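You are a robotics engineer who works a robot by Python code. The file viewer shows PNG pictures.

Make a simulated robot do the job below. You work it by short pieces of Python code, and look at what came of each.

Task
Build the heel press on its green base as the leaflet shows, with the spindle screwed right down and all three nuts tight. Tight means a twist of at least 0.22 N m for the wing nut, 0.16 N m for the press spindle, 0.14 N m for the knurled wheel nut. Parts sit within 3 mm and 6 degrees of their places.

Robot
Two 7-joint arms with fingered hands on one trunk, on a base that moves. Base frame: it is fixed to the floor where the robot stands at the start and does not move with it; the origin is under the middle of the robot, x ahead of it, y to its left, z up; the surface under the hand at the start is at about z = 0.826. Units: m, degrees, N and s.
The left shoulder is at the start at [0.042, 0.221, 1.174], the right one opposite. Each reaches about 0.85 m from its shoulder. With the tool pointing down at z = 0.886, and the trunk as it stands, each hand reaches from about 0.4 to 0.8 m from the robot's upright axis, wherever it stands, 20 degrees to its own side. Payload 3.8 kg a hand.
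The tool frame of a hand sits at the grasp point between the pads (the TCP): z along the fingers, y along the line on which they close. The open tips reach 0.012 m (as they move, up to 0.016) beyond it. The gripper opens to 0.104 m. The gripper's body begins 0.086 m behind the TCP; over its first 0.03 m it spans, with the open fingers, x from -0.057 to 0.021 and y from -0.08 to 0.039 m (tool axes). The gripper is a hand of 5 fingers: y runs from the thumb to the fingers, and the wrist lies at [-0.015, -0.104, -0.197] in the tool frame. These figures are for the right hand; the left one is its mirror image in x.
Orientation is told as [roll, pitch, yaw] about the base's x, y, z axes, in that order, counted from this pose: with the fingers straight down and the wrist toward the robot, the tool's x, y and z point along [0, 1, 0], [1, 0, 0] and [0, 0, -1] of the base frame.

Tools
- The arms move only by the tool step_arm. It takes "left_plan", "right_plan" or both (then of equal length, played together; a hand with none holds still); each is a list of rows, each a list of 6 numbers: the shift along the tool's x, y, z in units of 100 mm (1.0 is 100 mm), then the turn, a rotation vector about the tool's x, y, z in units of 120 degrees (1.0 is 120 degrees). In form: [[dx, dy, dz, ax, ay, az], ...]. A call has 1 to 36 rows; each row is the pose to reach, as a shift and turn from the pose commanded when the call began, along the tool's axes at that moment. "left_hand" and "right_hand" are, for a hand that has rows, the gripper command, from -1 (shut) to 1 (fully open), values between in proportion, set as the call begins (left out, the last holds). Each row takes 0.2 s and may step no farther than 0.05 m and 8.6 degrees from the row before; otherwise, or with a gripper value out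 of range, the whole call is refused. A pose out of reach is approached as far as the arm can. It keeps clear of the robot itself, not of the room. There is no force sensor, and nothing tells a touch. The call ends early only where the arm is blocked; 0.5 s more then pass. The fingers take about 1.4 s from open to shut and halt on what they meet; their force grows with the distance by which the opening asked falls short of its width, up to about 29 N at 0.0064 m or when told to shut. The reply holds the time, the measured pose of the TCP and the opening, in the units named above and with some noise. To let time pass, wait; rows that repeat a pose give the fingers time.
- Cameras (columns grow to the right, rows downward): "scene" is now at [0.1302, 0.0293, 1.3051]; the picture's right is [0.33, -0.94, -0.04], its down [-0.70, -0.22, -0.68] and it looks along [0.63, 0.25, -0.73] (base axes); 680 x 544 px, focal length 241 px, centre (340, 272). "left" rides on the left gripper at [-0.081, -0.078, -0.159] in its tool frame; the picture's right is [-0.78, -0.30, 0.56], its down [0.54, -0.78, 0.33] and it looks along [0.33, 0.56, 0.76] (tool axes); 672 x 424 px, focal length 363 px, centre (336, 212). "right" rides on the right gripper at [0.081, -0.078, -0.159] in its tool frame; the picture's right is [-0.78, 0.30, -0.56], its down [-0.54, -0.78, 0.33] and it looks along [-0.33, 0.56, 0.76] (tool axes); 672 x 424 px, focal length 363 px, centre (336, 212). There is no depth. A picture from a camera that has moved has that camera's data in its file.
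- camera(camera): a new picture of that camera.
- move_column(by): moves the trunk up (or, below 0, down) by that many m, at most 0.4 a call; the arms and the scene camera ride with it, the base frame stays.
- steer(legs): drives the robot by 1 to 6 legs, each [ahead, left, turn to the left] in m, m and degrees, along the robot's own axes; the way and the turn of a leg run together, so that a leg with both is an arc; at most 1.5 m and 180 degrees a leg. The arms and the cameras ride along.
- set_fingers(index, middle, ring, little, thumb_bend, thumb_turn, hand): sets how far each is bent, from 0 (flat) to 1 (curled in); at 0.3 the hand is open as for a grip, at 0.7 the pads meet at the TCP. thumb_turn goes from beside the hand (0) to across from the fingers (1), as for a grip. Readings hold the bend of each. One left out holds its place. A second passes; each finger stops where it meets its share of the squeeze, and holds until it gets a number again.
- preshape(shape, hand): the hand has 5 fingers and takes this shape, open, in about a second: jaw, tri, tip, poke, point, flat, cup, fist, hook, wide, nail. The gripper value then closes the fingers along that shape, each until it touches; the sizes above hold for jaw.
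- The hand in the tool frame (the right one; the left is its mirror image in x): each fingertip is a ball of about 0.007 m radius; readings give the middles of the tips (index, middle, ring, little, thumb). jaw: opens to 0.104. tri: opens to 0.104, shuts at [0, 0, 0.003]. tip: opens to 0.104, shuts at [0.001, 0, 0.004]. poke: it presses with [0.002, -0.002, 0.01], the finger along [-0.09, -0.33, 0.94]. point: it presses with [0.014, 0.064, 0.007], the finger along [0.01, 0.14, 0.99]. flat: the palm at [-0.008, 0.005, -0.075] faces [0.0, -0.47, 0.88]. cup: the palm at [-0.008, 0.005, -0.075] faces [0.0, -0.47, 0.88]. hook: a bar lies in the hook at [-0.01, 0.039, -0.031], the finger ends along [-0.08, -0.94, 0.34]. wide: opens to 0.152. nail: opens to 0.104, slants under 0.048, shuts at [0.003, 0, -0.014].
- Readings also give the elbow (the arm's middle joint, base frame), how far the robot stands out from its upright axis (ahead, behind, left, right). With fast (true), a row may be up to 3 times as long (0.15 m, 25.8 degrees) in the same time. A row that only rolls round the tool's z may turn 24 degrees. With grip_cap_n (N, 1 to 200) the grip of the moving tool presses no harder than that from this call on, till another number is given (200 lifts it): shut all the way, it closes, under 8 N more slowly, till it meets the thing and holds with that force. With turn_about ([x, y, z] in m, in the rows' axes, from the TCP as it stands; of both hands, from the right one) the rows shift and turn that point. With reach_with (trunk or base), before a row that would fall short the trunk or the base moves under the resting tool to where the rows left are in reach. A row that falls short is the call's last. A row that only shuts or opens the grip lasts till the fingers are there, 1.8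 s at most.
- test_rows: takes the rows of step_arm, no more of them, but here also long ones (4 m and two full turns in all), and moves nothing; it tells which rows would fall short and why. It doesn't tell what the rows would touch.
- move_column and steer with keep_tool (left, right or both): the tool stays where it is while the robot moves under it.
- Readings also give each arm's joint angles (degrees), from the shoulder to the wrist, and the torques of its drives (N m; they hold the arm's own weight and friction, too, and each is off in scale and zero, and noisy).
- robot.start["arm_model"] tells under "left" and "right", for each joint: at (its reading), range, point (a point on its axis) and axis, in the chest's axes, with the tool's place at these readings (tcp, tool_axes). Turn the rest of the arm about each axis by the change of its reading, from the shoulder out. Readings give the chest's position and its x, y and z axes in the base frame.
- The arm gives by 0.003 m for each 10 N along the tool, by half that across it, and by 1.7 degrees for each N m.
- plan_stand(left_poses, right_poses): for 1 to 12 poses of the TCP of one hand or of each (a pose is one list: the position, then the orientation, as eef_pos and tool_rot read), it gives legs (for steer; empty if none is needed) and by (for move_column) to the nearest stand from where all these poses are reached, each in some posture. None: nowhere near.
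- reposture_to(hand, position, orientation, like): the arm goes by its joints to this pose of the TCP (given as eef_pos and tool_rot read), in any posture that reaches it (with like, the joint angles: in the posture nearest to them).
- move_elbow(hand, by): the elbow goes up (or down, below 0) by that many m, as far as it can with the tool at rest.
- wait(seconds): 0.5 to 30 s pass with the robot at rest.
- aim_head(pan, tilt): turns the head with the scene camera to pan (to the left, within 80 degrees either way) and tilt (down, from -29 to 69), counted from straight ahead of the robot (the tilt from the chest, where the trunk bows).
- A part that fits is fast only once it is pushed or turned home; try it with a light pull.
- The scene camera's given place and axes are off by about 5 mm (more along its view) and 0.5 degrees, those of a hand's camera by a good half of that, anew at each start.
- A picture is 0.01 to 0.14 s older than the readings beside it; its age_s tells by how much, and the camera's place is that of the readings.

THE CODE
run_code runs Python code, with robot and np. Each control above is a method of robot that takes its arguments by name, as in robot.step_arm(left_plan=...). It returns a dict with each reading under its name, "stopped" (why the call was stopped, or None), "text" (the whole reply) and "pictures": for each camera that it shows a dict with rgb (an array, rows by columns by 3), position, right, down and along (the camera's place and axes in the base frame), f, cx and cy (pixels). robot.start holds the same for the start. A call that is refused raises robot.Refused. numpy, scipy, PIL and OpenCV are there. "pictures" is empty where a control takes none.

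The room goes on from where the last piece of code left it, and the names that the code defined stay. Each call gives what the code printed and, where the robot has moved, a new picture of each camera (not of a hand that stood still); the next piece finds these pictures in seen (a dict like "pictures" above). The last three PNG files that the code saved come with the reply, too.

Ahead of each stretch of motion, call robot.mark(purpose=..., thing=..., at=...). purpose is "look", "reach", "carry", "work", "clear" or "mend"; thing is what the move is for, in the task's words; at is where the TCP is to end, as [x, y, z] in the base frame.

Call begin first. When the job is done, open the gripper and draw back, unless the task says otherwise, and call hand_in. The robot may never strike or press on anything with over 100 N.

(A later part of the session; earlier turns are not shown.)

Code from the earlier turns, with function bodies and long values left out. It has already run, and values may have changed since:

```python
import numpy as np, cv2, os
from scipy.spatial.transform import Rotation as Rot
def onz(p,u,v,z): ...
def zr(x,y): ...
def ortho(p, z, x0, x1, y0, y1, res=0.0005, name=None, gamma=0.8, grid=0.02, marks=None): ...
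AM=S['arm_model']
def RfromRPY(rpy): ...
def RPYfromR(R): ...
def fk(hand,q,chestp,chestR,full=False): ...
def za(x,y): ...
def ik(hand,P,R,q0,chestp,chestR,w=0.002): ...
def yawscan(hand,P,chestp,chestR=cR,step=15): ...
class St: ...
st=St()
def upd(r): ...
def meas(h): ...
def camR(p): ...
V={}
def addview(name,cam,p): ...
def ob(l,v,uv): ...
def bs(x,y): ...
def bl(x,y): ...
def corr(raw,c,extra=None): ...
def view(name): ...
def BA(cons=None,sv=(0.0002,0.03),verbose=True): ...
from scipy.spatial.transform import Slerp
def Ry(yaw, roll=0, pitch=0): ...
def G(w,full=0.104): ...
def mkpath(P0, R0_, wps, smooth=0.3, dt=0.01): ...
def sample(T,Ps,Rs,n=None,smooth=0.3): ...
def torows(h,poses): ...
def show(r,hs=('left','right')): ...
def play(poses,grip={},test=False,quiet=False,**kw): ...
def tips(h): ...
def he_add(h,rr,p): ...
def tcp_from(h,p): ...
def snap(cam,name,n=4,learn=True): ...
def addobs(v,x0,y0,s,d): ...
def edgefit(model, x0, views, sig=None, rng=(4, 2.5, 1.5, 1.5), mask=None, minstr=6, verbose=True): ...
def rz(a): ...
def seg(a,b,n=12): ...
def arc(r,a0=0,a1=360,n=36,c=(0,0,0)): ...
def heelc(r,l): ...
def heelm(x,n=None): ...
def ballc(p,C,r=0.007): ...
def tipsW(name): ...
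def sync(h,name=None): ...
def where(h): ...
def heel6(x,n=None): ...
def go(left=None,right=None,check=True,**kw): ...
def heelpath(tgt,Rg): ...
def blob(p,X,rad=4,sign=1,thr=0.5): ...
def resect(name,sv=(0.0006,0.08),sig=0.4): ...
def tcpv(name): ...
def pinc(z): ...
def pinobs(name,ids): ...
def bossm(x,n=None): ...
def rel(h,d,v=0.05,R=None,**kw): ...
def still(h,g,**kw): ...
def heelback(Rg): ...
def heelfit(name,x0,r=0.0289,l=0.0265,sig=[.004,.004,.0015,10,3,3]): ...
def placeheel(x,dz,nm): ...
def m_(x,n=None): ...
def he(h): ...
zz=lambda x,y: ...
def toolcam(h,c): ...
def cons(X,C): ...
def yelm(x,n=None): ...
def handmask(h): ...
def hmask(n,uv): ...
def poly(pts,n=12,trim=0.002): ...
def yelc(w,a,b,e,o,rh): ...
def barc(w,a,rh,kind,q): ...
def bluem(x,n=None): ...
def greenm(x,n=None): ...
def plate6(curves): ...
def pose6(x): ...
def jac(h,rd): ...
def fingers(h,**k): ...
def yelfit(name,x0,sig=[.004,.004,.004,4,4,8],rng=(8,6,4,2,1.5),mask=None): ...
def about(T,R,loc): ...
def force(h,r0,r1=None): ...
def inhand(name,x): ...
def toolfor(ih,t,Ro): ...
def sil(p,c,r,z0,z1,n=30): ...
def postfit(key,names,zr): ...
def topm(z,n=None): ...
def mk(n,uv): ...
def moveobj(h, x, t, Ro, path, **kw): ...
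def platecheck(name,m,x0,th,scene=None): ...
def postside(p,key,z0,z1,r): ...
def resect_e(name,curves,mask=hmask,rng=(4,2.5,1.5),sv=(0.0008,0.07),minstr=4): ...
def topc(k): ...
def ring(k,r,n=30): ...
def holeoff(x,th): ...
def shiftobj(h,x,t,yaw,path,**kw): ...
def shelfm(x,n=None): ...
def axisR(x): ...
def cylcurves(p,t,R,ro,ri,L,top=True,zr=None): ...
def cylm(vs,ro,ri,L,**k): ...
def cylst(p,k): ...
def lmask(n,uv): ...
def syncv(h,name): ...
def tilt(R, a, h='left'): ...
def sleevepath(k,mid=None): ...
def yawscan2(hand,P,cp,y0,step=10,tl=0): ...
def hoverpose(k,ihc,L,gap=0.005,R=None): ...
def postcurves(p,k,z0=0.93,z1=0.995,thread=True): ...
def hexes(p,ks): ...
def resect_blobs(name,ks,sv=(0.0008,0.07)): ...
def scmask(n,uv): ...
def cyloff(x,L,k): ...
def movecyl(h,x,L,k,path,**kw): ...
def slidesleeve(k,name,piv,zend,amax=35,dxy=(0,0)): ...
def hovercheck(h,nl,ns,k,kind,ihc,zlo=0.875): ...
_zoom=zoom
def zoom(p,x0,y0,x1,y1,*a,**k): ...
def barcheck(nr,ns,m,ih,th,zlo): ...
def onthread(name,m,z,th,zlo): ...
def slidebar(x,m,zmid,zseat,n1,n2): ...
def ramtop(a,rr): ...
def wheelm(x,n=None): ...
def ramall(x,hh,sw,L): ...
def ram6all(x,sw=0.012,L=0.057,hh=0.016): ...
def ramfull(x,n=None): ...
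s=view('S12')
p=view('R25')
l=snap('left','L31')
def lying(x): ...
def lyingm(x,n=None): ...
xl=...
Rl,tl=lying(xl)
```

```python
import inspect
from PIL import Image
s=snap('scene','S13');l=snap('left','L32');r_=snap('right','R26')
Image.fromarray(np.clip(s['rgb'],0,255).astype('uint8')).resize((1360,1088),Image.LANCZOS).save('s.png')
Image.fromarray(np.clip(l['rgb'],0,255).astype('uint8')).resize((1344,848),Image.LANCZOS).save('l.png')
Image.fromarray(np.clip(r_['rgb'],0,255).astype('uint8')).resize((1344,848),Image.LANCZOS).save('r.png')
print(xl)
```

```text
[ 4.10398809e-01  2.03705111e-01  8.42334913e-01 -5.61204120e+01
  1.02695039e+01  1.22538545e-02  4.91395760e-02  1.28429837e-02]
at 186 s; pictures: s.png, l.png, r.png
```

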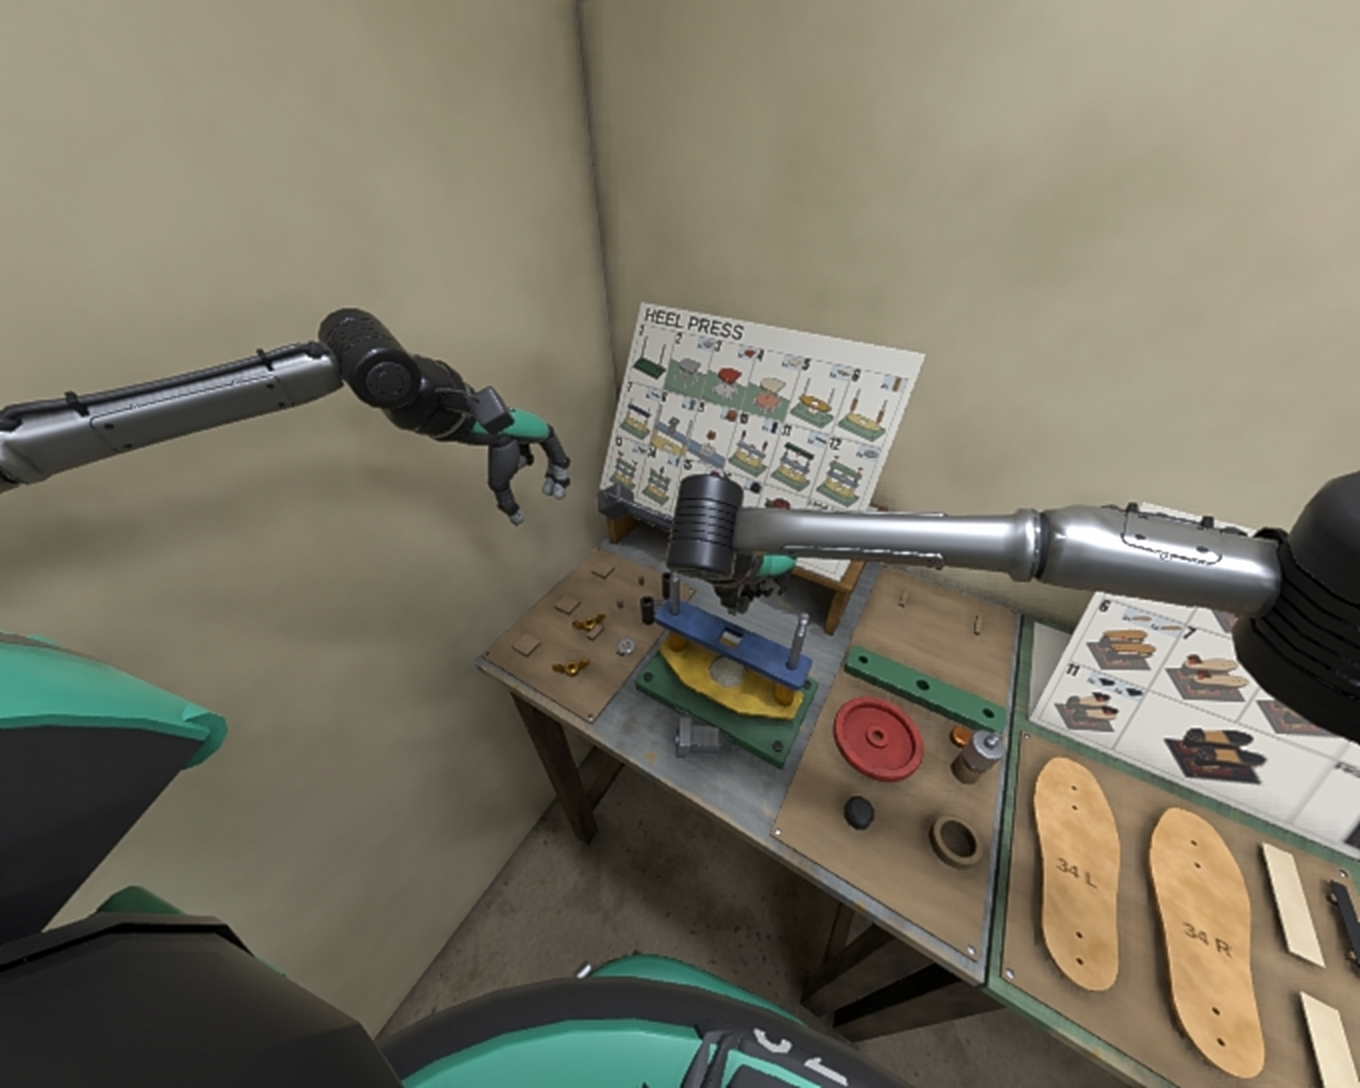

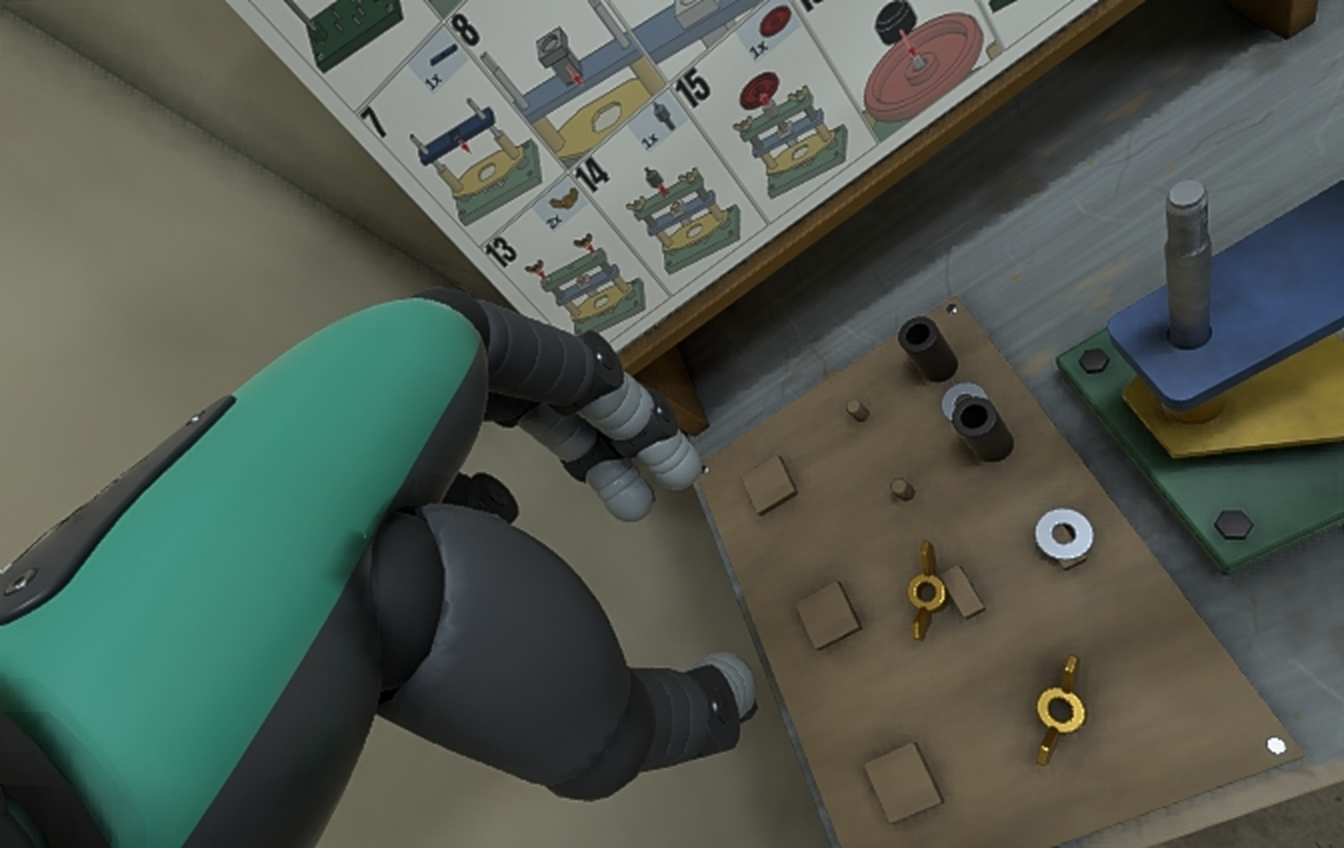

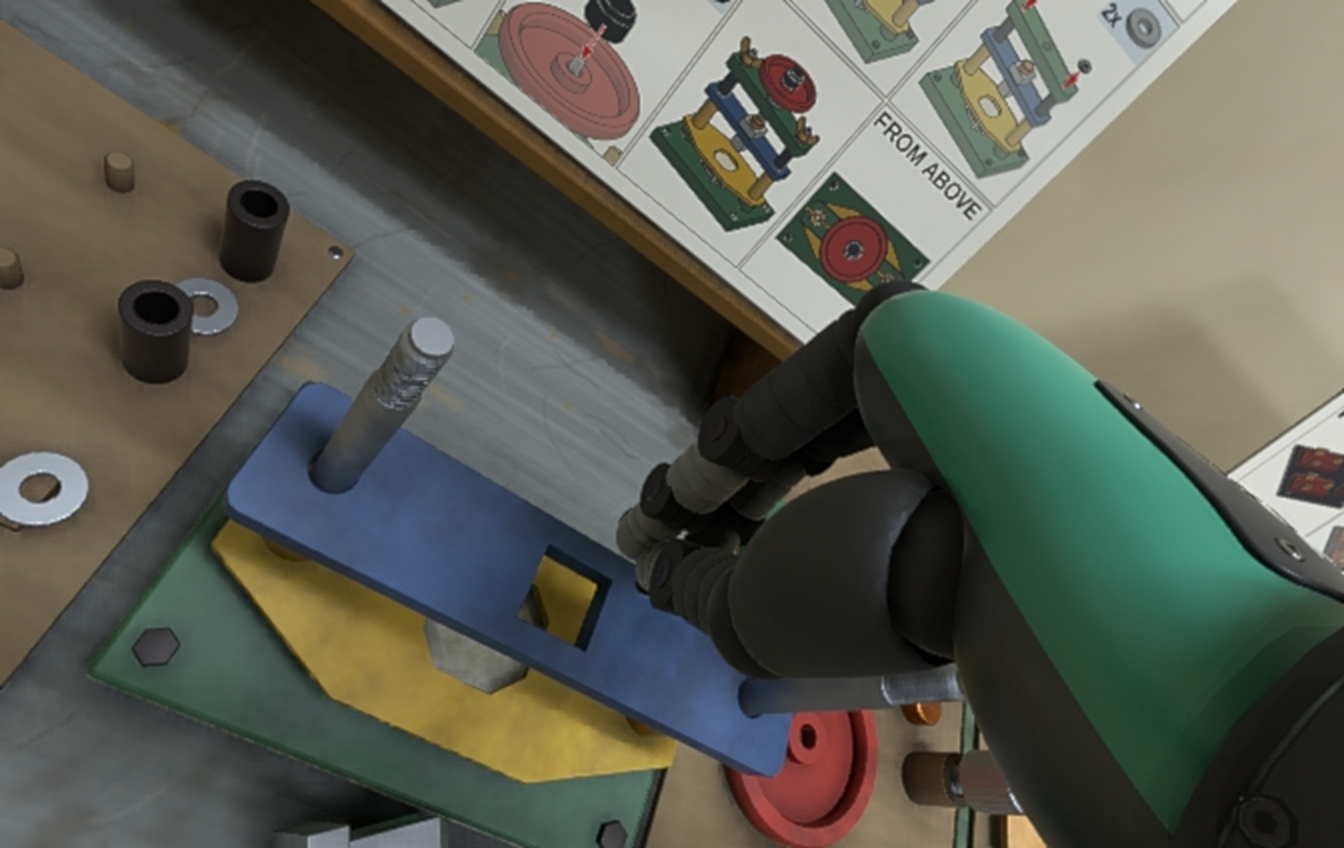

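```python
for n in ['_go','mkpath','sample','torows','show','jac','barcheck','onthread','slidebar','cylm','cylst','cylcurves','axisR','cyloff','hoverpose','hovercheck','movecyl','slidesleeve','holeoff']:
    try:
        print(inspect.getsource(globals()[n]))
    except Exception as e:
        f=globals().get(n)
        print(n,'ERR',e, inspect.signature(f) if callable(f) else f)
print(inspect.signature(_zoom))
zoom(s,320,340,390,400,14,'z.png',0.7)
```

```text
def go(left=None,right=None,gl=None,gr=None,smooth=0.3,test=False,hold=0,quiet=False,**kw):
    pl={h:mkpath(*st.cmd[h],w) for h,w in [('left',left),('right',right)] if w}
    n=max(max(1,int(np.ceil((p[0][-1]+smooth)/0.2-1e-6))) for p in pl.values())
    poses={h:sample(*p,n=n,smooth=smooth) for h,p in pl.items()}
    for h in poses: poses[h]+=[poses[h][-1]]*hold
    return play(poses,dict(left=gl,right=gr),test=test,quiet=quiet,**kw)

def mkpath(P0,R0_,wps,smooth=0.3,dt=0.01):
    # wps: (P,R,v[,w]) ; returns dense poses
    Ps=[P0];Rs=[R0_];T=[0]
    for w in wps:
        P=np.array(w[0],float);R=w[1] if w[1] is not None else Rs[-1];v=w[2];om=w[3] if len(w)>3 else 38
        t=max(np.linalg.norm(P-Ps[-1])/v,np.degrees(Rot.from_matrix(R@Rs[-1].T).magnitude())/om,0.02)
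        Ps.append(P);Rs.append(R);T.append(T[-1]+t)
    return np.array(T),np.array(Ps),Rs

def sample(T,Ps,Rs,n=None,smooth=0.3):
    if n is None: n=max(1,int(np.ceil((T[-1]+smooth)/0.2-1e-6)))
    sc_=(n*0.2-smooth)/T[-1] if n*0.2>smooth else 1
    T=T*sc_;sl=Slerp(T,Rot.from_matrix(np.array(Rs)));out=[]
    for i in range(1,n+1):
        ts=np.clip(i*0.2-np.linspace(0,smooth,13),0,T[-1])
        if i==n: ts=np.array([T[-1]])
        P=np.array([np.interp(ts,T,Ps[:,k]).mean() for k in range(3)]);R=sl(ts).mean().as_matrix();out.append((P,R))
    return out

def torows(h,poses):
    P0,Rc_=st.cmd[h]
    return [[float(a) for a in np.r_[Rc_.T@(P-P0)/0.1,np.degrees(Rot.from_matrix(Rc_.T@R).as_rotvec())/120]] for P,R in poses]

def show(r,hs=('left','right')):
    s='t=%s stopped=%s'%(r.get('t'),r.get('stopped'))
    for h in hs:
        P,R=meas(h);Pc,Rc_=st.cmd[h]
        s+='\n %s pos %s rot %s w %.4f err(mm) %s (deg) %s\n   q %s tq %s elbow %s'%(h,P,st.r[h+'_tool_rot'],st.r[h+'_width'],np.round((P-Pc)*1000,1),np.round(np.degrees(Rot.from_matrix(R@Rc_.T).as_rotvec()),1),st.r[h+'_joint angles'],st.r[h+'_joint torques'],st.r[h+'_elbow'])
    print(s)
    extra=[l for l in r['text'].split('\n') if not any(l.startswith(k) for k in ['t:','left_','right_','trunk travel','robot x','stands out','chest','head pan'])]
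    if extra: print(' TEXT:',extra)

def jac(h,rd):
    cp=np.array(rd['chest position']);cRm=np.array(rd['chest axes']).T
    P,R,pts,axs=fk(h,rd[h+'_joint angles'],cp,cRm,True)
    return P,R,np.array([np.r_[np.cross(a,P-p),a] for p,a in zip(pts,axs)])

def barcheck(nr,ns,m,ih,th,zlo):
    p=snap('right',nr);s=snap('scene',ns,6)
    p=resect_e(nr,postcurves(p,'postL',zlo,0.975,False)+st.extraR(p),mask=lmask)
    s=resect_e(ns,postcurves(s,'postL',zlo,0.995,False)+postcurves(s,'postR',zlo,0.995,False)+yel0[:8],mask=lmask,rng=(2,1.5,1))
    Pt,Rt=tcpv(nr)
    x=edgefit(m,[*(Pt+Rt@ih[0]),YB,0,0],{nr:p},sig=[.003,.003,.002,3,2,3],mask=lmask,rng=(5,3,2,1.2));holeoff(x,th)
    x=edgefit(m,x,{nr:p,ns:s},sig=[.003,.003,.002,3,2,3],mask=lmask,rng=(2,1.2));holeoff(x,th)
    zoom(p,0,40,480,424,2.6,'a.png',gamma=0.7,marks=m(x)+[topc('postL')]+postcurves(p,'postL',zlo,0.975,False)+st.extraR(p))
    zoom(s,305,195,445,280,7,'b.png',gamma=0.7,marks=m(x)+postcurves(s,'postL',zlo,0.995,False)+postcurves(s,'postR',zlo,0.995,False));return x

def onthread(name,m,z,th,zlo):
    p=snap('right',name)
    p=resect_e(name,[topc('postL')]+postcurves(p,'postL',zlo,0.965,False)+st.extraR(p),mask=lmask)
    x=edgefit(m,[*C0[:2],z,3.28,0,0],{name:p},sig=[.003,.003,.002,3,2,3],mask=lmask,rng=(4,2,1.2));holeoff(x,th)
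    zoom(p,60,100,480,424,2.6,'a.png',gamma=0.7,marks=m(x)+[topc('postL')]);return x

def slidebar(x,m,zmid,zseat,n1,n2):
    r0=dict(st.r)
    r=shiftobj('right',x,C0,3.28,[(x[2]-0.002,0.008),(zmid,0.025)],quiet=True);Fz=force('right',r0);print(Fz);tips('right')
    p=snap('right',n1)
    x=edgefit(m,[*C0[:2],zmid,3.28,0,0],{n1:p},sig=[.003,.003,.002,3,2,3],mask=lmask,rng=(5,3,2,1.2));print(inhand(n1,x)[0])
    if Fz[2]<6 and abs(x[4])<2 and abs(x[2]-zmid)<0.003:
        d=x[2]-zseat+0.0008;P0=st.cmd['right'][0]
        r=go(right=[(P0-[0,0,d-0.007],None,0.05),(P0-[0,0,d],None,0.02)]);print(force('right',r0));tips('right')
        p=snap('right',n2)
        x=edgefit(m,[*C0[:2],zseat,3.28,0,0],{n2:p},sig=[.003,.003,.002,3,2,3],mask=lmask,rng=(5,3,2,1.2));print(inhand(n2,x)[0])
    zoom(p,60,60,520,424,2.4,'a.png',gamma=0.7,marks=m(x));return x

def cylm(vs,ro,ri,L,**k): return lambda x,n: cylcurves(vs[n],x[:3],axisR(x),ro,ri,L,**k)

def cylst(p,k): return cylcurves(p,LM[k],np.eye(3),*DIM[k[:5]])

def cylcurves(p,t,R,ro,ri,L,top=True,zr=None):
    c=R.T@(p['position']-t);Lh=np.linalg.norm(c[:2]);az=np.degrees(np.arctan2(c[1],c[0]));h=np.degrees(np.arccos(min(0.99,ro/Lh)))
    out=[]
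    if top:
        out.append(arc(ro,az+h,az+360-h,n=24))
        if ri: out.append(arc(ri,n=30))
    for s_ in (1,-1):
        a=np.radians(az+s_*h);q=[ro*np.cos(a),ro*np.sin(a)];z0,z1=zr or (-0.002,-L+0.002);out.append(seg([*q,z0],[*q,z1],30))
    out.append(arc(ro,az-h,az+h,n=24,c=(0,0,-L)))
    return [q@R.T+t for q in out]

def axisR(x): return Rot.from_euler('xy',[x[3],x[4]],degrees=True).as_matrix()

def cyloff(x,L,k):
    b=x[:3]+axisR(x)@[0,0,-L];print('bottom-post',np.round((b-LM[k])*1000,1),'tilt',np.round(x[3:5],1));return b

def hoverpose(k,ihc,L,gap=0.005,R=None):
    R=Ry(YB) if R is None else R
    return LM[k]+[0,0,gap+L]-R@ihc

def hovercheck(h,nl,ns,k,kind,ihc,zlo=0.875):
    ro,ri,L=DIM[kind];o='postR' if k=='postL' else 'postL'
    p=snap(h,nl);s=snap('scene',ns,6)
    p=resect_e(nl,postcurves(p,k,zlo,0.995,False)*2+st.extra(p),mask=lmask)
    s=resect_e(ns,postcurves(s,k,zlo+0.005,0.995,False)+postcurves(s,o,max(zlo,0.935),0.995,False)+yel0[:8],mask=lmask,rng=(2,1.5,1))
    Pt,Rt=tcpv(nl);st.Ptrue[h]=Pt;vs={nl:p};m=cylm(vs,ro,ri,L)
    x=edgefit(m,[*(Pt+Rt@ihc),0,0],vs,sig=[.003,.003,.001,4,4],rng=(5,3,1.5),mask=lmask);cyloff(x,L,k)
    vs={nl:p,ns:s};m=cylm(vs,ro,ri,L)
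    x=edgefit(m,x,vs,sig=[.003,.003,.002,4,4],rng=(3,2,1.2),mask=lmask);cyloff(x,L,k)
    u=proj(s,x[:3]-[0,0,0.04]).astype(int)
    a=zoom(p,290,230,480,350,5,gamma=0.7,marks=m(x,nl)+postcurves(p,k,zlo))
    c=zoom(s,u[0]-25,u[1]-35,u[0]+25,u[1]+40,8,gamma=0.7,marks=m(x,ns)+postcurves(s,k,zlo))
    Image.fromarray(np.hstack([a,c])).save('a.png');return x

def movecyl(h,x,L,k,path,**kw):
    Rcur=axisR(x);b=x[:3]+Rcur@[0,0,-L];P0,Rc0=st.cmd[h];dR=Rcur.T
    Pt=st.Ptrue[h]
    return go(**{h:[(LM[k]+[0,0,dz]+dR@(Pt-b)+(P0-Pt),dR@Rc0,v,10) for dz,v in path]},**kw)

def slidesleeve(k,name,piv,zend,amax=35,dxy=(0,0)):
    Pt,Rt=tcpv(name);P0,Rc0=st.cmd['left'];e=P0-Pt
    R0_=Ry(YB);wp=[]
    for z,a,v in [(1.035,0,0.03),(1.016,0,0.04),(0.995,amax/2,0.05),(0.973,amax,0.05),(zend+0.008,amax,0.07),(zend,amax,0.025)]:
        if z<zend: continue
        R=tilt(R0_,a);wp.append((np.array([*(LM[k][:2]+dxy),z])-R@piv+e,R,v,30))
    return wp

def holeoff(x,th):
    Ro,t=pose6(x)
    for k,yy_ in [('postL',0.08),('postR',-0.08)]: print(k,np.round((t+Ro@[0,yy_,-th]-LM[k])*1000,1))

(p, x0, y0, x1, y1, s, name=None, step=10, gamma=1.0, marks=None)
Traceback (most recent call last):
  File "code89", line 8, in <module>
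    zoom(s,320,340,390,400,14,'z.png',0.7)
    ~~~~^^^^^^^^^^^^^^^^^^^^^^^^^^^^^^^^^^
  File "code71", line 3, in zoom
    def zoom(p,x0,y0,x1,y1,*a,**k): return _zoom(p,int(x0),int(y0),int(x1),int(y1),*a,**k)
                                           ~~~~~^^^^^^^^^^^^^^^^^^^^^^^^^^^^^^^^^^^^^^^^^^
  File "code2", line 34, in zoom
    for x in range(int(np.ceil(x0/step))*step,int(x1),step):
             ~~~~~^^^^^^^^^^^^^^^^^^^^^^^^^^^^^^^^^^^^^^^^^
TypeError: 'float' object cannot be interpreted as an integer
at 186 s; pictures: none, as the robot has not moved
```

```python
zoom(s,320,340,390,400,14,'z.png',gamma=0.7,marks=lyingm(xl))
zoom(l,200,0,400,110,6,'z2.png',gamma=0.8)
for h in ('left','right'): tips(h)
print(st.r.keys())
print({k:v for k,v in st.r.items() if k.startswith('left') or k.startswith('chest')})
```

```text
left tri w 0.0424 bend [0.52, 0.53, 0.95, 0.97, 0.54, 1.0] tips [[-0.0088, 0.029, 0.0039], [0.0091, 0.0294, 0.0036], [0.0251, -0.0074, -0.0559], [0.0369, -0.0081, -0.0619], [-0.0002, -0.0296, 0.003]]
right tri w 0.0001 bend [0.7, 0.71, 1.0, 1.0, 0.7, 1.0] tips [[0.0075, 0.003, 0.0051], [-0.0092, 0.0033, 0.0029], [-0.0252, -0.0061, -0.0638], [-0.0364, -0.007, -0.0688], [-0.0009, -0.0025, 0.0016]]
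dict_keys(['stopped', 'text', 't', 'left_eef_pos', 'left_tool_rot', 'left_width', 'left_shape', 'left_bend', 'left_fingertips', 'left_joint angles', 'left_joint torques', 'left_elbow', 'right_eef_pos', 'right_tool_rot', 'right_width', 'right_shape', 'right_bend', 'right_fingertips', 'right_joint angles', 'right_joint torques', 'right_elbow', 'trunk travel left (down, up)', 'robot x, y, heading', 'stands out', 'chest position', 'chest axes', 'head pan, tilt', 'pictures', 'arm_model', "left joints allow a turn about the tool's z of", 'left hand out of reach, approached as far as the arm can', "right joints allow a turn about the tool's z of"])
{'left_eef_pos': [0.4527, 0.4303, 1.0904], 'left_tool_rot': [0.0, 0.0, 3.5], 'left_width': 0.0424, 'left_shape': 'tri', 'left_bend': [0.52, 0.53, 0.95, 0.97, 0.54, 1.0], 'left_fingertips': [[-0.0088, 0.029, 0.0039], [0.0091, 0.0294, 0.0036], [0.0251, -0.0074, -0.0559], [0.0369, -0.0081, -0.0619], [-0.0002, -0.0296, 0.003]], 'left_joint angles': [68.0, 87.7, -66.9, 116.6, 76.3, -55.1, 21.3], 'left_joint torques': [8.92, 4.48, 8.92, -0.09, -0.11, 0.71, 0.07], 'left_elbow': [0.0222, 0.4858, 1.2893], 'chest position': [0.0745, -0.0262, 1.2931], 'chest axes': [[0.9666, 0.2551, -0.0245], [-0.2552, 0.9669, -0.0002], [0.0236, 0.0064, 0.9997]], "left joints allow a turn about the tool's z of": [190.0, -160.0], 'left hand out of reach, approached as far as the arm can': 'row 1'}
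at 186 s; pictures: z.png, z2.png
```

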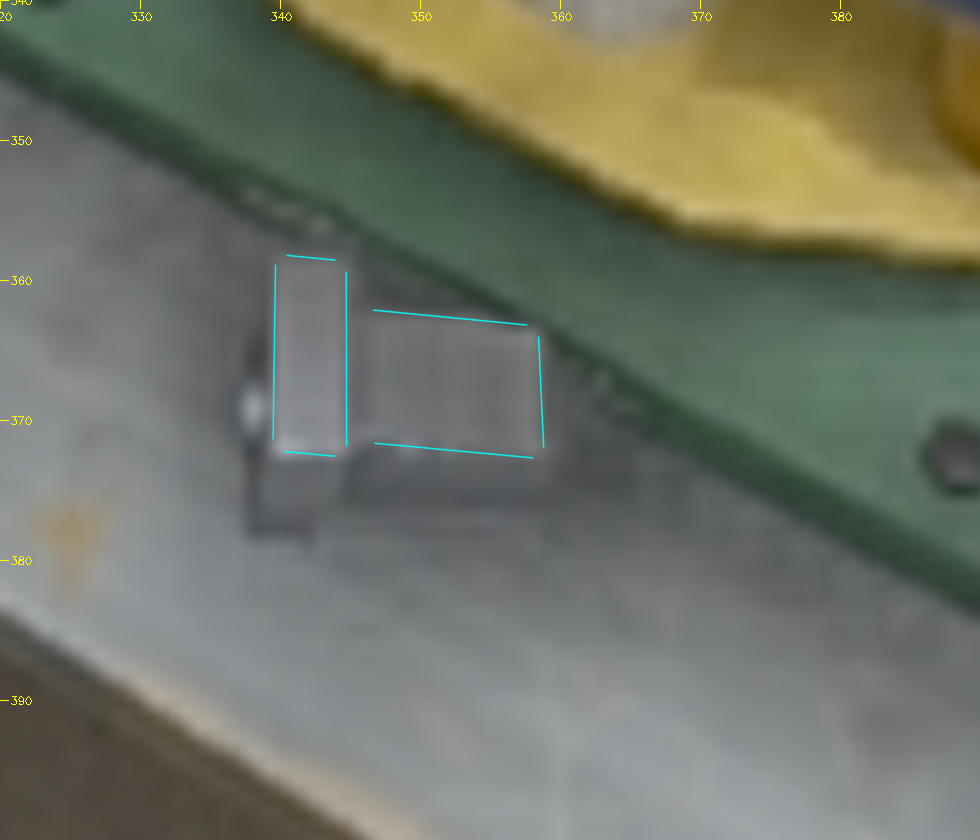

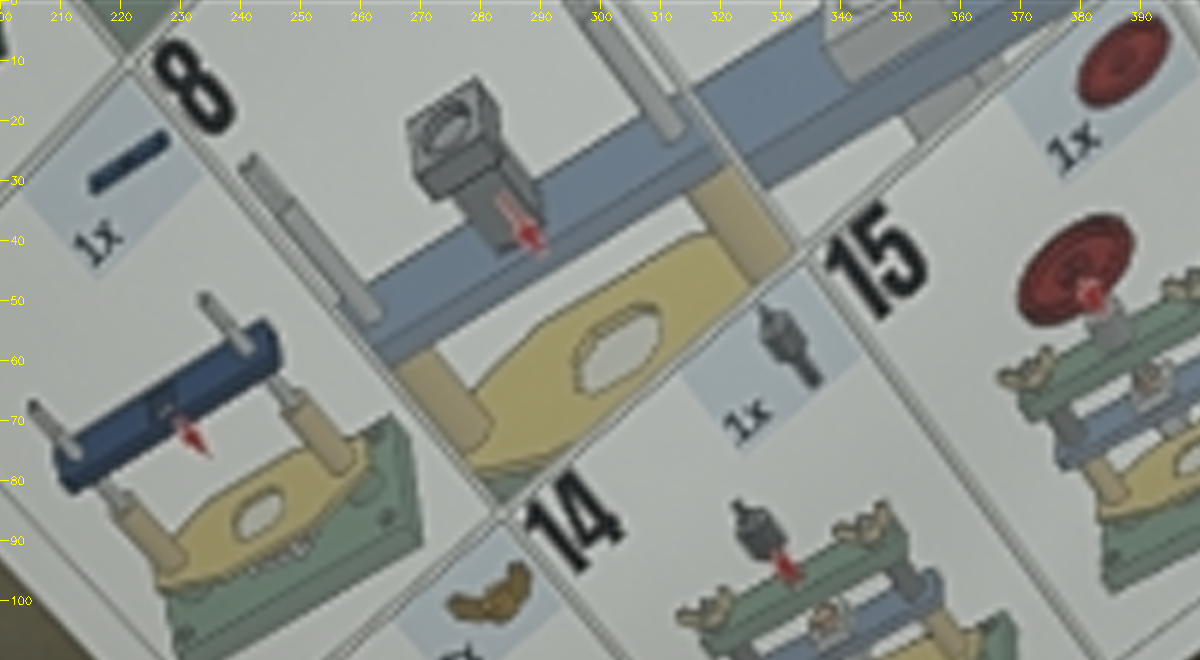

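```python
for t,c,r in st.log[-7:]:
    print(t,{h:(np.round(c[h][0],4),np.round(RPYfromR(c[h][1]),1)) for h in c},r.get('right_width'),r.get('right_bend'),r.get('right_fingertips'),r.get('right_joint torques'))
ims=[]
for n in ['R21','R22','R23','R24']:
    if n in V:
        print(n,np.round(tcpv(n)[0],4))
        ims.append(zoom(view(n),230,190,400,350,4,gamma=0.7))
Image.fromarray(np.vstack([np.hstack(ims[:2]),np.hstack(ims[2:4])])).save('a.png')
```

```text
170.3 {'right': (array([0.515 , 0.1924, 0.9428]), array([ 0.3, -1.2,  2.9]))} 0.0355 [0.56, 0.56, 1.0, 1.0, 0.55, 1.0] [[0.0085, 0.0249, 0.0045], [-0.0076, 0.0246, 0.0045], [-0.0249, -0.0052, -0.0647], [-0.0368, -0.0066, -0.0708], [0.0003, -0.0285, 0.0027]] [22.38, 1.32, 11.22, -2.18, -1.04, 0.44, 0.23]
172.0 {'right': (array([0.515 , 0.1924, 0.9428]), array([ 0.3, -1.2,  2.9]))} 0.0587 [0.48, 0.47, 0.96, 0.97, 0.47, 1.0] [[0.0094, 0.0364, 0.0035], [-0.0078, 0.0376, 0.0035], [-0.0248, -0.0081, -0.0571], [-0.036, -0.008, -0.0632], [0.0, -0.0382, 0.0031]] [20.86, 1.65, 10.29, -2.01, -0.62, 0.48, 0.12]
177.2 {'right': (array([ 0.485 , -0.1075,  0.908 ]), array([0. , 0. , 3.2]))} 0.0535 [0.49, 0.49, 0.95, 0.96, 0.5, 1.0] [[0.0084, 0.0346, 0.0039], [-0.008, 0.034, 0.0036], [-0.0249, -0.0072, -0.0545], [-0.0354, -0.0083, -0.062], [-0.0004, -0.0351, 0.003]] [15.27, 0.59, 7.84, 3.5, -0.76, 0.57, 0.26]
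178.7 {'right': (array([ 0.4852, -0.1069,  0.8805]), array([0. , 0. , 3.4]))} 0.0535 [0.49, 0.49, 0.95, 0.96, 0.5, 1.0] [[0.0084, 0.0346, 0.0039], [-0.008, 0.034, 0.0036], [-0.0249, -0.0072, -0.0545], [-0.0354, -0.0083, -0.062], [-0.0004, -0.0351, 0.003]] [15.11, 1.02, 7.23, 2.98, -0.7, 0.46, 0.12]
180.4 {'right': (array([ 0.4852, -0.1069,  0.8805]), array([0. , 0. , 3.4]))} 0.0315 [0.58, 0.58, 0.98, 1.0, 0.58, 1.0] [[0.0081, 0.0216, 0.004], [-0.0086, 0.0229, 0.0041], [-0.0255, -0.007, -0.0597], [-0.0351, -0.007, -0.0677], [-0.0008, -0.0227, 0.0032]] [15.65, 0.35, 8.42, 3.43, -0.75, 0.59, 0.2]
182.0 {'right': (array([ 0.4852, -0.1069,  0.9205]), array([0. , 0. , 3.4]))} 0.0311 [0.58, 0.58, 1.0, 1.0, 0.58, 1.0] [[0.0081, 0.0216, 0.004], [-0.0091, 0.0215, 0.0034], [-0.0254, -0.0044, -0.0659], [-0.0369, -0.0065, -0.0706], [-0.0008, -0.0227, 0.0032]] [16.61, 0.37, 9.36, 3.3, -0.97, 0.4, 0.18]
185.6 {'right': (array([0.5151, 0.1945, 1.002 ]), array([0. , 0. , 2.7]))} 0.0001 [0.7, 0.71, 1.0, 1.0, 0.7, 1.0] [[0.0075, 0.003, 0.0051], [-0.0092, 0.0033, 0.0029], [-0.0252, -0.0061, -0.0638], [-0.0364, -0.007, -0.0688], [-0.0009, -0.0025, 0.0016]] [21.19, -0.51, 10.18, 0.12, -0.78, 0.31, 0.23]
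R21 [0.516  0.1947 0.9443]
R22 [0.5156 0.194  0.9446]
R23 [ 0.486  -0.1081  0.9085]
R24 [ 0.4858 -0.1076  0.922 ]
at 186 s; pictures: a.png
```

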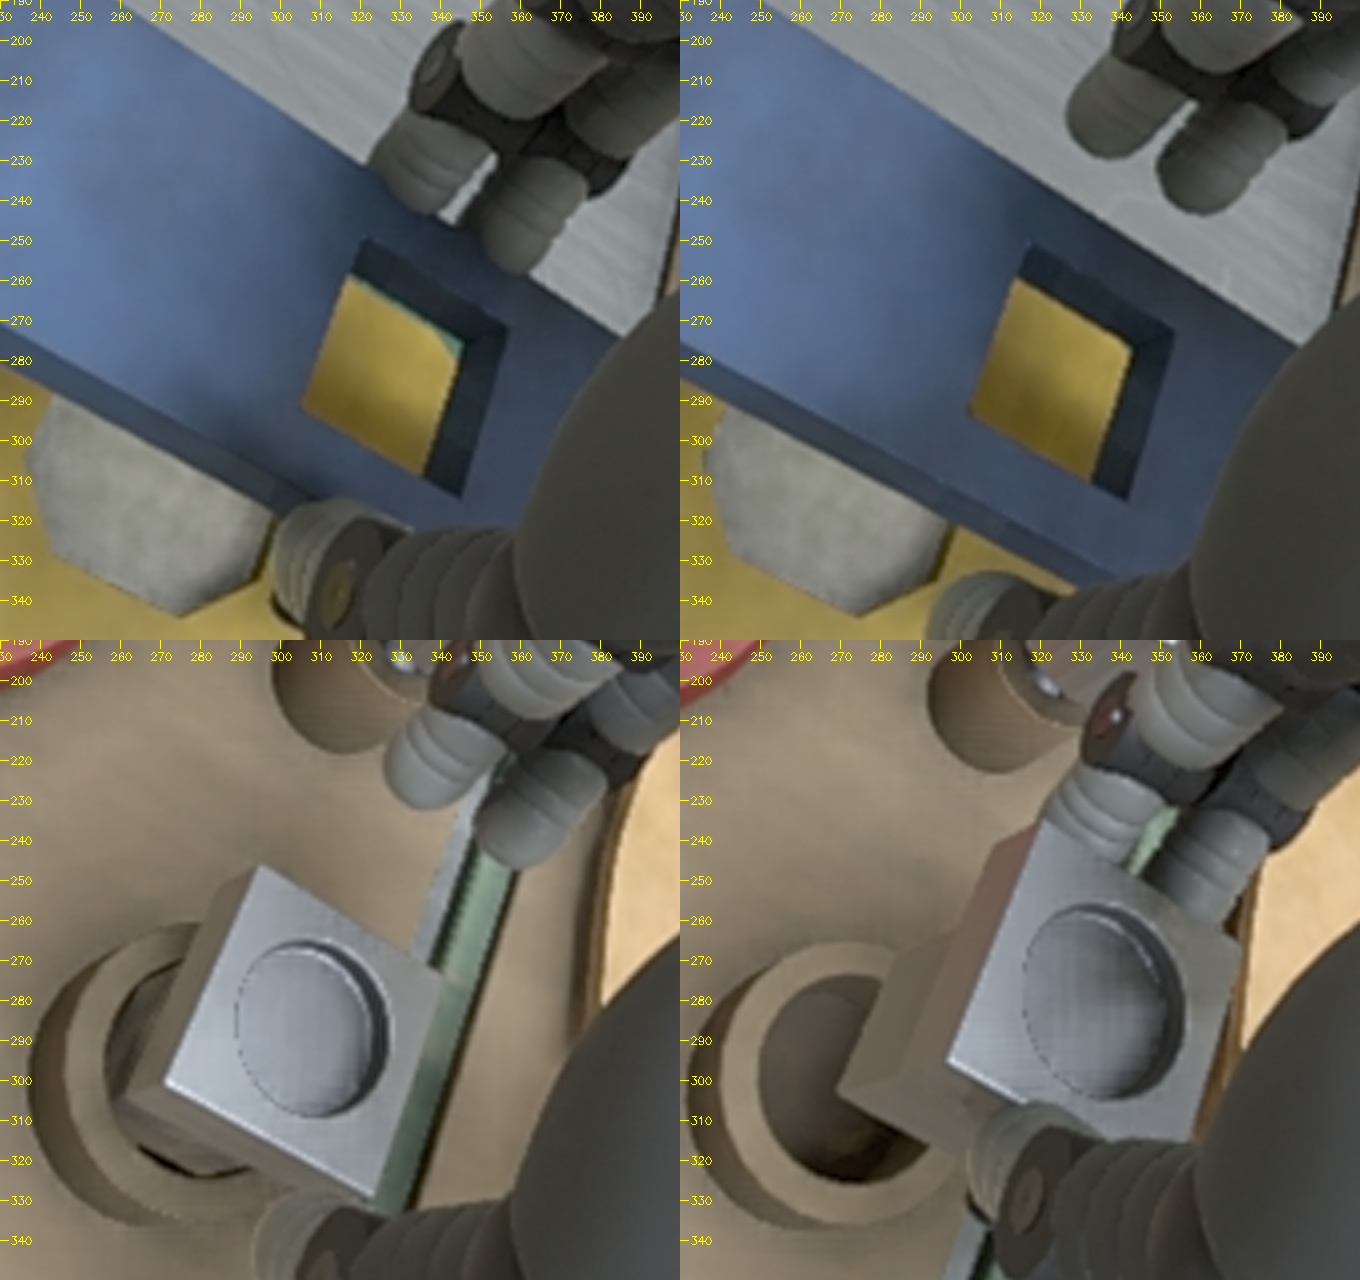

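```python
def ramm(a=0.018,sw=0.012,L=0.050,hh=0.0135,rr=0.0128):
    def m(x,n=None):
        c=ramtop(a,rr)+[q+[0,0,-hh] for q in poly([(a,a),(-a,a),(-a,-a),(a,-a)])]+[q+[0,0,-L] for q in poly([(sw,sw),(-sw,sw),(-sw,-sw),(sw,-sw)])]+[seg([i*sw,j*sw,-hh],[i*sw,j*sw,-L]) for i in(1,-1) for j in (1,-1)]
        Ro,t=pose6(x);return [q@Ro.T+t for q in c]
    return m
def topm(x,n=None):
    Ro,t=pose6(x);return [q@Ro.T+t for q in ramtop(0.018,0.0128)]
for n,z in [('R23',0.8825),('R24',0.9225)]:
    p=view(n)
    x=edgefit(topm,[0.4852,-0.107,z,3.4,0,0],{n:p},sig=[.004,.004,.006,3,3,3],mask=lmask,rng=(5,3,2,1.2));print(inhand(n,x)[0])
a=zoom(view('R24'),250,210,390,350,7,'a.png',gamma=0.7,marks=ramm()(x)+list(tipsW('R24')))
```

```text
fit [ 0.486  -0.1087  0.8796  3.357   0.1985 -0.1656] n {'R23': 76} med 0.14
[-0.0005325  -0.00017619  0.02880723]
fit [ 0.4845 -0.109   0.9222  3.5499  0.8197 -0.8481] n {'R24': 48} med 0.20
[-0.00130751 -0.00145193 -0.00020829]
at 186 s; pictures: a.png
```

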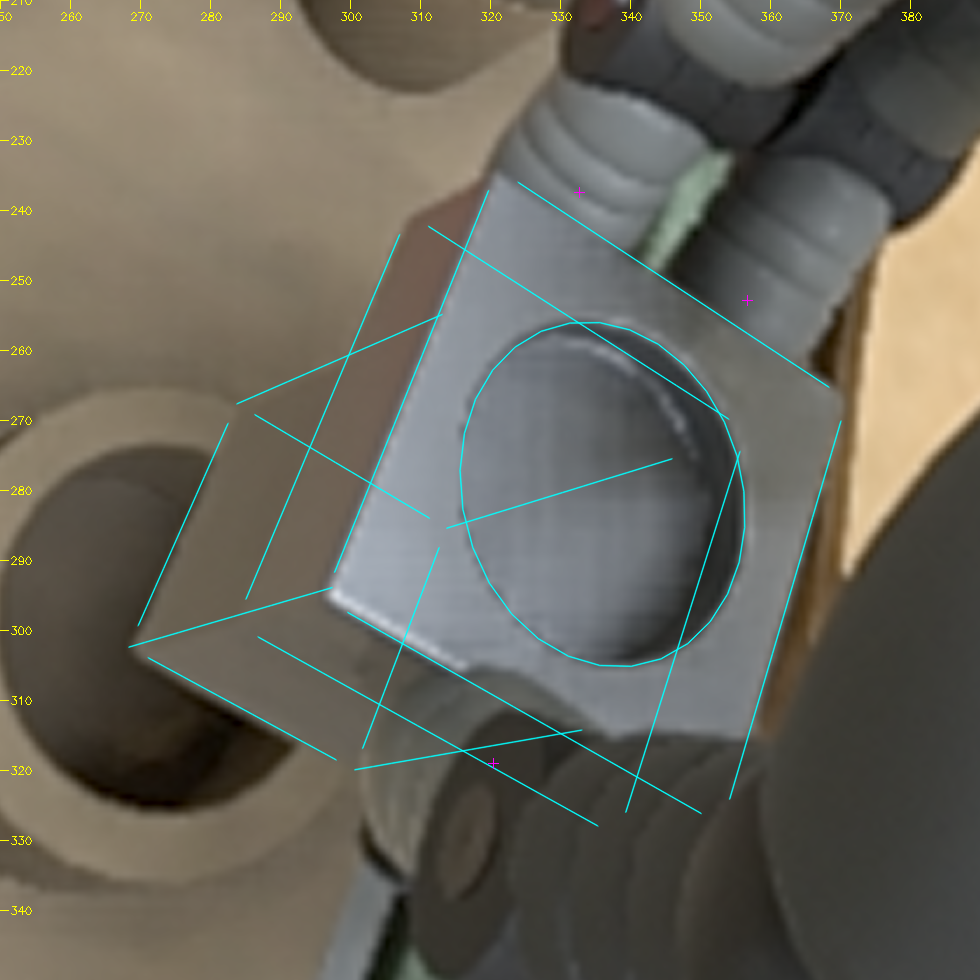

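```python
cp=np.array(st.r['chest position']);cRm=np.array(st.r['chest axes']).T
qL=np.array(st.r['left_joint angles']);qR=np.array(st.r['right_joint angles'])
print(AM['left']['range'],AM['right']['range'],qR)
Rr,tr=lying(xl)
Ppick=tr+Rr@[0,0,-0.0135]+[0,0,0.002]
Rpick=tilt(Ry(34),35)
Rplace=tilt(Ry(-86.6),-45);Pplace=np.array([0.5128,0.1941,0.98])
def chain(h,q,poses,n=8):
    P0,R0_=poses[0]
    for P1,R1 in poses[1:]:
        sl=Slerp([0,1],Rot.from_matrix([R0_,R1]))
        for u in np.linspace(0,1,n+1)[1:]:
            q,e,a=ik(h,P0+(P1-P0)*u,sl(u).as_matrix(),q,cp,cRm)
        print(np.round(P1,3),np.round(q),'e %.4f a %.2f'%(e,a),'elbow',np.round(fk(h,q,cp,cRm,True)[2][3],3));P0,R0_=P1,R1
    return q
chain('left',qL,[st.cmd['left'],(Ppick-Rpick[:,2]*0.06,Rpick),(Ppick,Rpick),(Ppick+[0,0,0.1],Rpick),(np.array([0.43,0.2,1.0]),Rplace),(Pplace,Rplace)])
pad=np.array([0.6132,-0.0872,0.838])
for y in (70,85,100):
    print('yaw',y);chain('right',qR,[st.cmd['right'],(st.cmd['right'][0]+[0,0,0.06],st.cmd['right'][1]),(pad+[0,0,0.12],tilt(Ry(y),12,'right')),(pad,tilt(Ry(y),12,'right'))])
```

```text
[[-66.0, 170.0], [-23.0, 147.0], [-147.0, 147.0], [2.0, 144.0], [-164.0, 164.0], [-115.0, 115.0], [-172.0, 172.0]] [[-66.0, 170.0], [-23.0, 147.0], [-147.0, 147.0], [2.0, 144.0], [-164.0, 164.0], [-115.0, 115.0], [-172.0, 172.0]] [  89.6    3.  -103.7   90.  -128.5   84.6  -74.2]
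[0.399 0.221 0.891] [ 34.  74. -84. 130. -13. -42. 133.] e 0.0000 a 0.00 elbow [0.045 0.477 1.204]
[0.418 0.193 0.842] [ 32.  63. -85. 120. -17. -44. 134.] e 0.0000 a 0.00 elbow [0.074 0.457 1.155]
[0.418 0.193 0.942] [ 40.  72. -82. 136.  -1. -50. 125.] e 0.0000 a 0.00 elbow [0.062 0.477 1.203]
[0.43 0.2  1.  ] [ 115.   74. -145.  135.   46.   -8.  -32.] e 0.0000 a 0.02 elbow [0.08  0.49  1.308]
[0.513 0.194 0.98 ] [ 102.   58. -131.  118.   46.   -4.  -25.] e 0.0000 a 0.00 elbow [0.164 0.47  1.304]
yaw 70
[0.515 0.195 1.062] [  95.    4.  -99.   92. -123.   89.  -77.] e 0.0000 a 0.00 elbow [ 0.451 -0.149  1.306]
[ 0.613 -0.087  0.958] [ 115.   51. -145.  108.  -93.   14. -170.] e 0.0214 a 16.17 elbow [ 0.408 -0.391  1.35 ]
[ 0.613 -0.087  0.838] [  96.   42. -145.   93.  -97.    0. -170.] e 0.0183 a 14.48 elbow [ 0.437 -0.349  1.288]
yaw 85
[0.515 0.195 1.062] [  95.    4.  -99.   92. -123.   89.  -77.] e 0.0000 a 0.00 elbow [ 0.451 -0.149  1.306]
[ 0.613 -0.087  0.958] [ 115.   50. -145.  110. -103.   14. -170.] e 0.0340 a 24.80 elbow [ 0.412 -0.384  1.35 ]
[ 0.613 -0.087  0.838] [  86.   34. -145.   62. -162.  -43. -110.] e 0.0120 a 10.20 elbow [ 0.448 -0.309  1.245]
yaw 100
[0.515 0.195 1.062] [  95.    4.  -99.   92. -123.   89.  -77.] e 0.0000 a 0.00 elbow [ 0.451 -0.149  1.306]
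[ 0.613 -0.087  0.958] [ 113.   48. -145.  111. -114.   13. -170.] e 0.0470 a 33.03 elbow [ 0.417 -0.376  1.348]
[ 0.613 -0.087  0.838] [  63.   13. -145.    4. -162.  -85. -108.] e 0.0190 a 12.69 elbow [ 0.416 -0.216  1.134]
at 186 s; pictures: none, as the robot has not moved
```

```python
def tst(h,poses):
    r=robot.test_rows(**{h+'_plan':torows(h,poses)});print(h,r['text'][:900]);return r
for y in (70,85,100):
    print(y);tst('right',[(st.cmd['right'][0]+[0,0,0.06],st.cmd['right'][1]),(pad+[0,0,0.12],tilt(Ry(y),12,'right')),(pad,tilt(Ry(y),12,'right'))])
tst('left',[(Ppick-Rpick[:,2]*0.06,Rpick),(Ppick,Rpick),(Ppick+[0,0,0.1],Rpick),(np.array([0.43,0.2,1.0]),Rplace),(Pplace,Rplace)])
q=chain('left',qL,[st.cmd['left'],(np.array([0.5,0.15,1.08]),Ry(-60)),(pad+[0,0,0.12],tilt(Ry(-70),10)),(pad,tilt(Ry(-70),10))])
```

```text
70
right right hand would fall short: row 2, 3 (row 2: joint 7 at its end (1 is at the shoulder); short by 0.067 m and 15.0 degrees; another posture of the arm reaches the last pose; with reach_with the robot looks for a place from which the rows are in reach)
right fingertips at the last pose, as now bent (base frame): [[0.605, -0.08, 0.833], [0.621, -0.086, 0.83], [0.646, -0.105, 0.893], [0.657, -0.109, 0.895], [0.611, -0.088, 0.833]]
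85
right right hand would fall short: row 2, 3 (row 2: joint 7 at its end (1 is at the shoulder); short by 0.097 m and 26.0 degrees; another posture of the arm reaches the last pose; with reach_with the robot looks for a place from which the rows are in reach)
right fingertips at the last pose, as now bent (base frame): [[0.604, -0.082, 0.833], [0.621, -0.084, 0.83], [0.65, -0.095, 0.893], [0.661, -0.097, 0.895], [0.612, -0.088, 0.833]]
100
right right hand would fall short: row 2, 3 (row 2: joint 7 at its end (1 is at the shoulder); short by 0.121 m and 38.0 degrees; another posture of the arm reaches the last pose; with reach_with the robot looks for a place from which the rows are in reach)
right fingertips at the last pose, as now bent (base frame): [[0.603, -0.085, 0.833], [0.62, -0.082, 0.83], [0.651, -0.085, 0.893], [0.663, -0.084, 0.895], [0.612, -0.088, 0.833]]
left every row is in reach
left fingertips at the last pose, as now bent (base frame): [[0.51, 0.165, 0.974], [0.523, 0.166, 0.986], [0.49, 0.2, 1.04], [0.494, 0.201, 1.053], [0.513, 0.224, 0.981]]
[0.5  0.15 1.08] [ 72.  49. -70. 109.  91. -64. -19.] e 0.0000 a 0.00 elbow [0.201 0.445 1.231]
[ 0.613 -0.087  0.958] [ 70. -13. -75.  35.  95. -62. -45.] e 0.0000 a 0.00 elbow [0.333 0.176 1.198]
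[ 0.613 -0.087  0.838] [ 63. -21. -90.  14. 114. -50. -64.] e 0.0129 a 3.55 elbow [0.314 0.129 1.169]
at 186 s; pictures: scene
```

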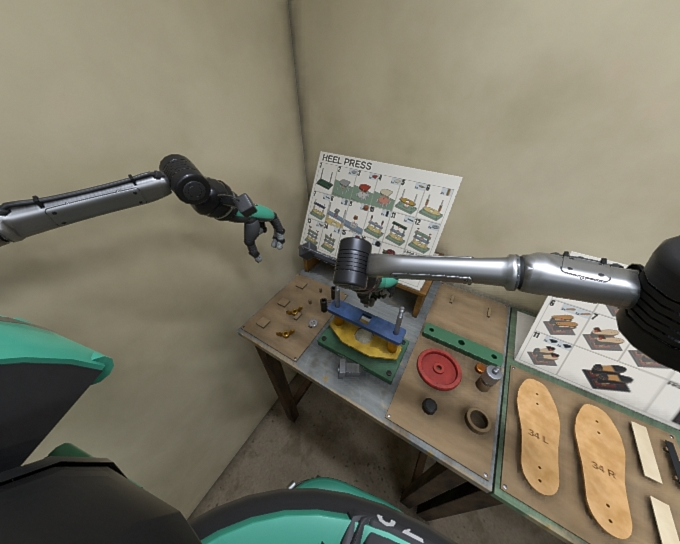

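```python
rng_=np.random.default_rng(0)
def sols(h,P,R,n=40,cp_=None,cR_=None):
    cp_=cp if cp_ is None else cp_;cR_=cRm if cR_ is None else cR_
    lo,hi=np.array(AM[h]['range']).T;out=[]
    for i in range(n):
        q0=lo+(hi-lo)*rng_.uniform(0.15,0.85,7);q,e,a=ik(h,np.array(P),R,q0,cp_,cR_,w=0.0005)
        if e<0.001 and a<0.3: out.append((q,fk(h,q,cp_,cR_,True)[2][3],min((q-lo).min(),(hi-q).min())))
    return sorted(out,key=lambda o:o[1][2])
for y in (85,):
    for q,el,m in sols('right',pad,tilt(Ry(y),12,'right'),60)[::2]: print(y,np.round(q),np.round(el,2),round(m))
print()
for q,el,m in sols('right',[0.513,0.194,0.965],tilt(Ry(45),12,'right'),60)[::2]: print(np.round(q),np.round(el,2),round(m))
print(robot.plan_stand(left_poses=[[*pad,*RPYfromR(tilt(Ry(-70),10))]])['text'])
```

```text
85 [ 28.   9.   4.  64.  45. -93. -72.] [ 0.33 -0.24  1.05] 22
85 [  29.   16.   -7.   64. -124.   88.  112.] [ 0.34 -0.27  1.06] 27
85 [ 29.  20. -14.  64.  63. -85. -66.] [ 0.34 -0.28  1.06] 30
85 [ 31.  24. -20.  64.  68. -82. -65.] [ 0.35 -0.3   1.07] 33
85 [  32.   27.  -26.   64. -106.   79.  117.] [ 0.35 -0.31  1.08] 36
85 [  33.   28.  -28.   64. -105.   78.  117.] [ 0.36 -0.31  1.08] 37
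85 [ 35.  31. -34.  64. -99.  75. 117.] [ 0.36 -0.32  1.09] 40
85 [ 48. -21.  63.  64. 162. 100.  77.] [ 0.36 -0.1   1.11] 2
85 [ 42.  38. -52.  64.  95. -66. -62.] [ 0.38 -0.34  1.12] 49
85 [ 52.  42. -72.  64. 109. -59. -64.] [ 0.4  -0.35  1.15] 55
85 [ 53.  42. -73.  64. -69.  58. 116.] [ 0.4  -0.35  1.15] 56
85 [ 67.  43. -97.  64. -51.  50. 110.] [ 0.42 -0.35  1.19] 50
85 [  71.   43. -105.   64.  -44.   48.  108.] [ 0.42 -0.35  1.2 ] 42
85 [  77.  -21.  117.   64.  -64.  -84. -122.] [ 0.41 -0.08  1.21] 2
85 [  76.   41. -114.   64.  -36.   46.  104.] [ 0.43 -0.34  1.22] 33
85 [  81.   39. -124.   64.  -25.   44.   99.] [ 0.44 -0.33  1.23] 23
85 [  88.   34. -139.   64.   -7.   42.   90.] [ 0.45 -0.31  1.25] 8
85 [ 90. -10. 145.  64.  92.  70.  55.] [ 0.44 -0.12  1.26] 2
85 [ 90. -10. 145.  64.  92.  70.  55.] [ 0.44 -0.12  1.26] 2
85 [ 90. -10. 145.  64.  92.  70.  55.] [ 0.44 -0.12  1.26] 2
85 [ 90. -10. 145.  64.  92.  70.  55.] [ 0.44 -0.12  1.26] 2
85 [  90.   32. -145.   64.    1.   42.   86.] [ 0.45 -0.3   1.26] 2

[ 20. -11. -29.  96.  10. -80.   6.] [ 0.26 -0.14  1.03] 12
[ 21.  -8. -30.  96.  11. -79.   8.] [ 0.27 -0.14  1.03] 15
[ 23.  -6. -32.  96.  14. -79.  10.] [ 0.28 -0.15  1.03] 17
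[ 15. -21. -21.  96.   1. -81.  -5.] [ 0.23 -0.1   1.04] 2
[ 15. -21. -21.  96.   1. -81.  -5.] [ 0.23 -0.1   1.04] 2
[ 28.   1. -39.  96.  20. -77.  18.] [ 0.31 -0.18  1.04] 24
[ 29.   3. -41.  96.  21. -76.  20.] [ 0.32 -0.18  1.04] 26
[ 29.   3. -41.  96.  22. -76.  20.] [ 0.32 -0.19  1.04] 26
[ 37.  10. -50.  96.  28. -72.  29.] [ 0.35 -0.21  1.07] 33
[ 38.  11. -52.  96.  30. -71.  30.] [ 0.36 -0.21  1.07] 34
[ 39.  12. -53.  96.  30. -71.  31.] [ 0.36 -0.22  1.07] 35
[ 41.  13. -55.  96.  32. -70.  33.] [ 0.37 -0.22  1.08] 36
[ 44.  15. -59.  96.  34. -68.  36.] [ 0.38 -0.23  1.09] 38
[  51.   18.  -66.   96. -142.   64. -138.] [ 0.4  -0.24  1.11] 22
[ 53.  19. -69.  96.  39. -63.  43.] [ 0.41 -0.24  1.12] 42
[ 55.  20. -72.  96.  41. -61.  45.] [ 0.42 -0.24  1.13] 43
[ 63.  22. -80.  96.  45. -57.  51.] [ 0.43 -0.25  1.16] 45
[ 79.  22. -99.  96.  51. -47.  63.] [ 0.46 -0.24  1.23] 45
[  81.   22. -100.   96.   52.  -46.   64.] [ 0.46 -0.24  1.24] 45
[  83.   21. -103.   96. -127.   44. -114.] [ 0.46 -0.24  1.25] 37
[ 101.   14. -124.   96. -123.   30.  -98.] [ 0.46 -0.2   1.33] 23
legs: [[0.0, 0.0, -15.0]]
by: -0.2
at 186 s; pictures: scene
```

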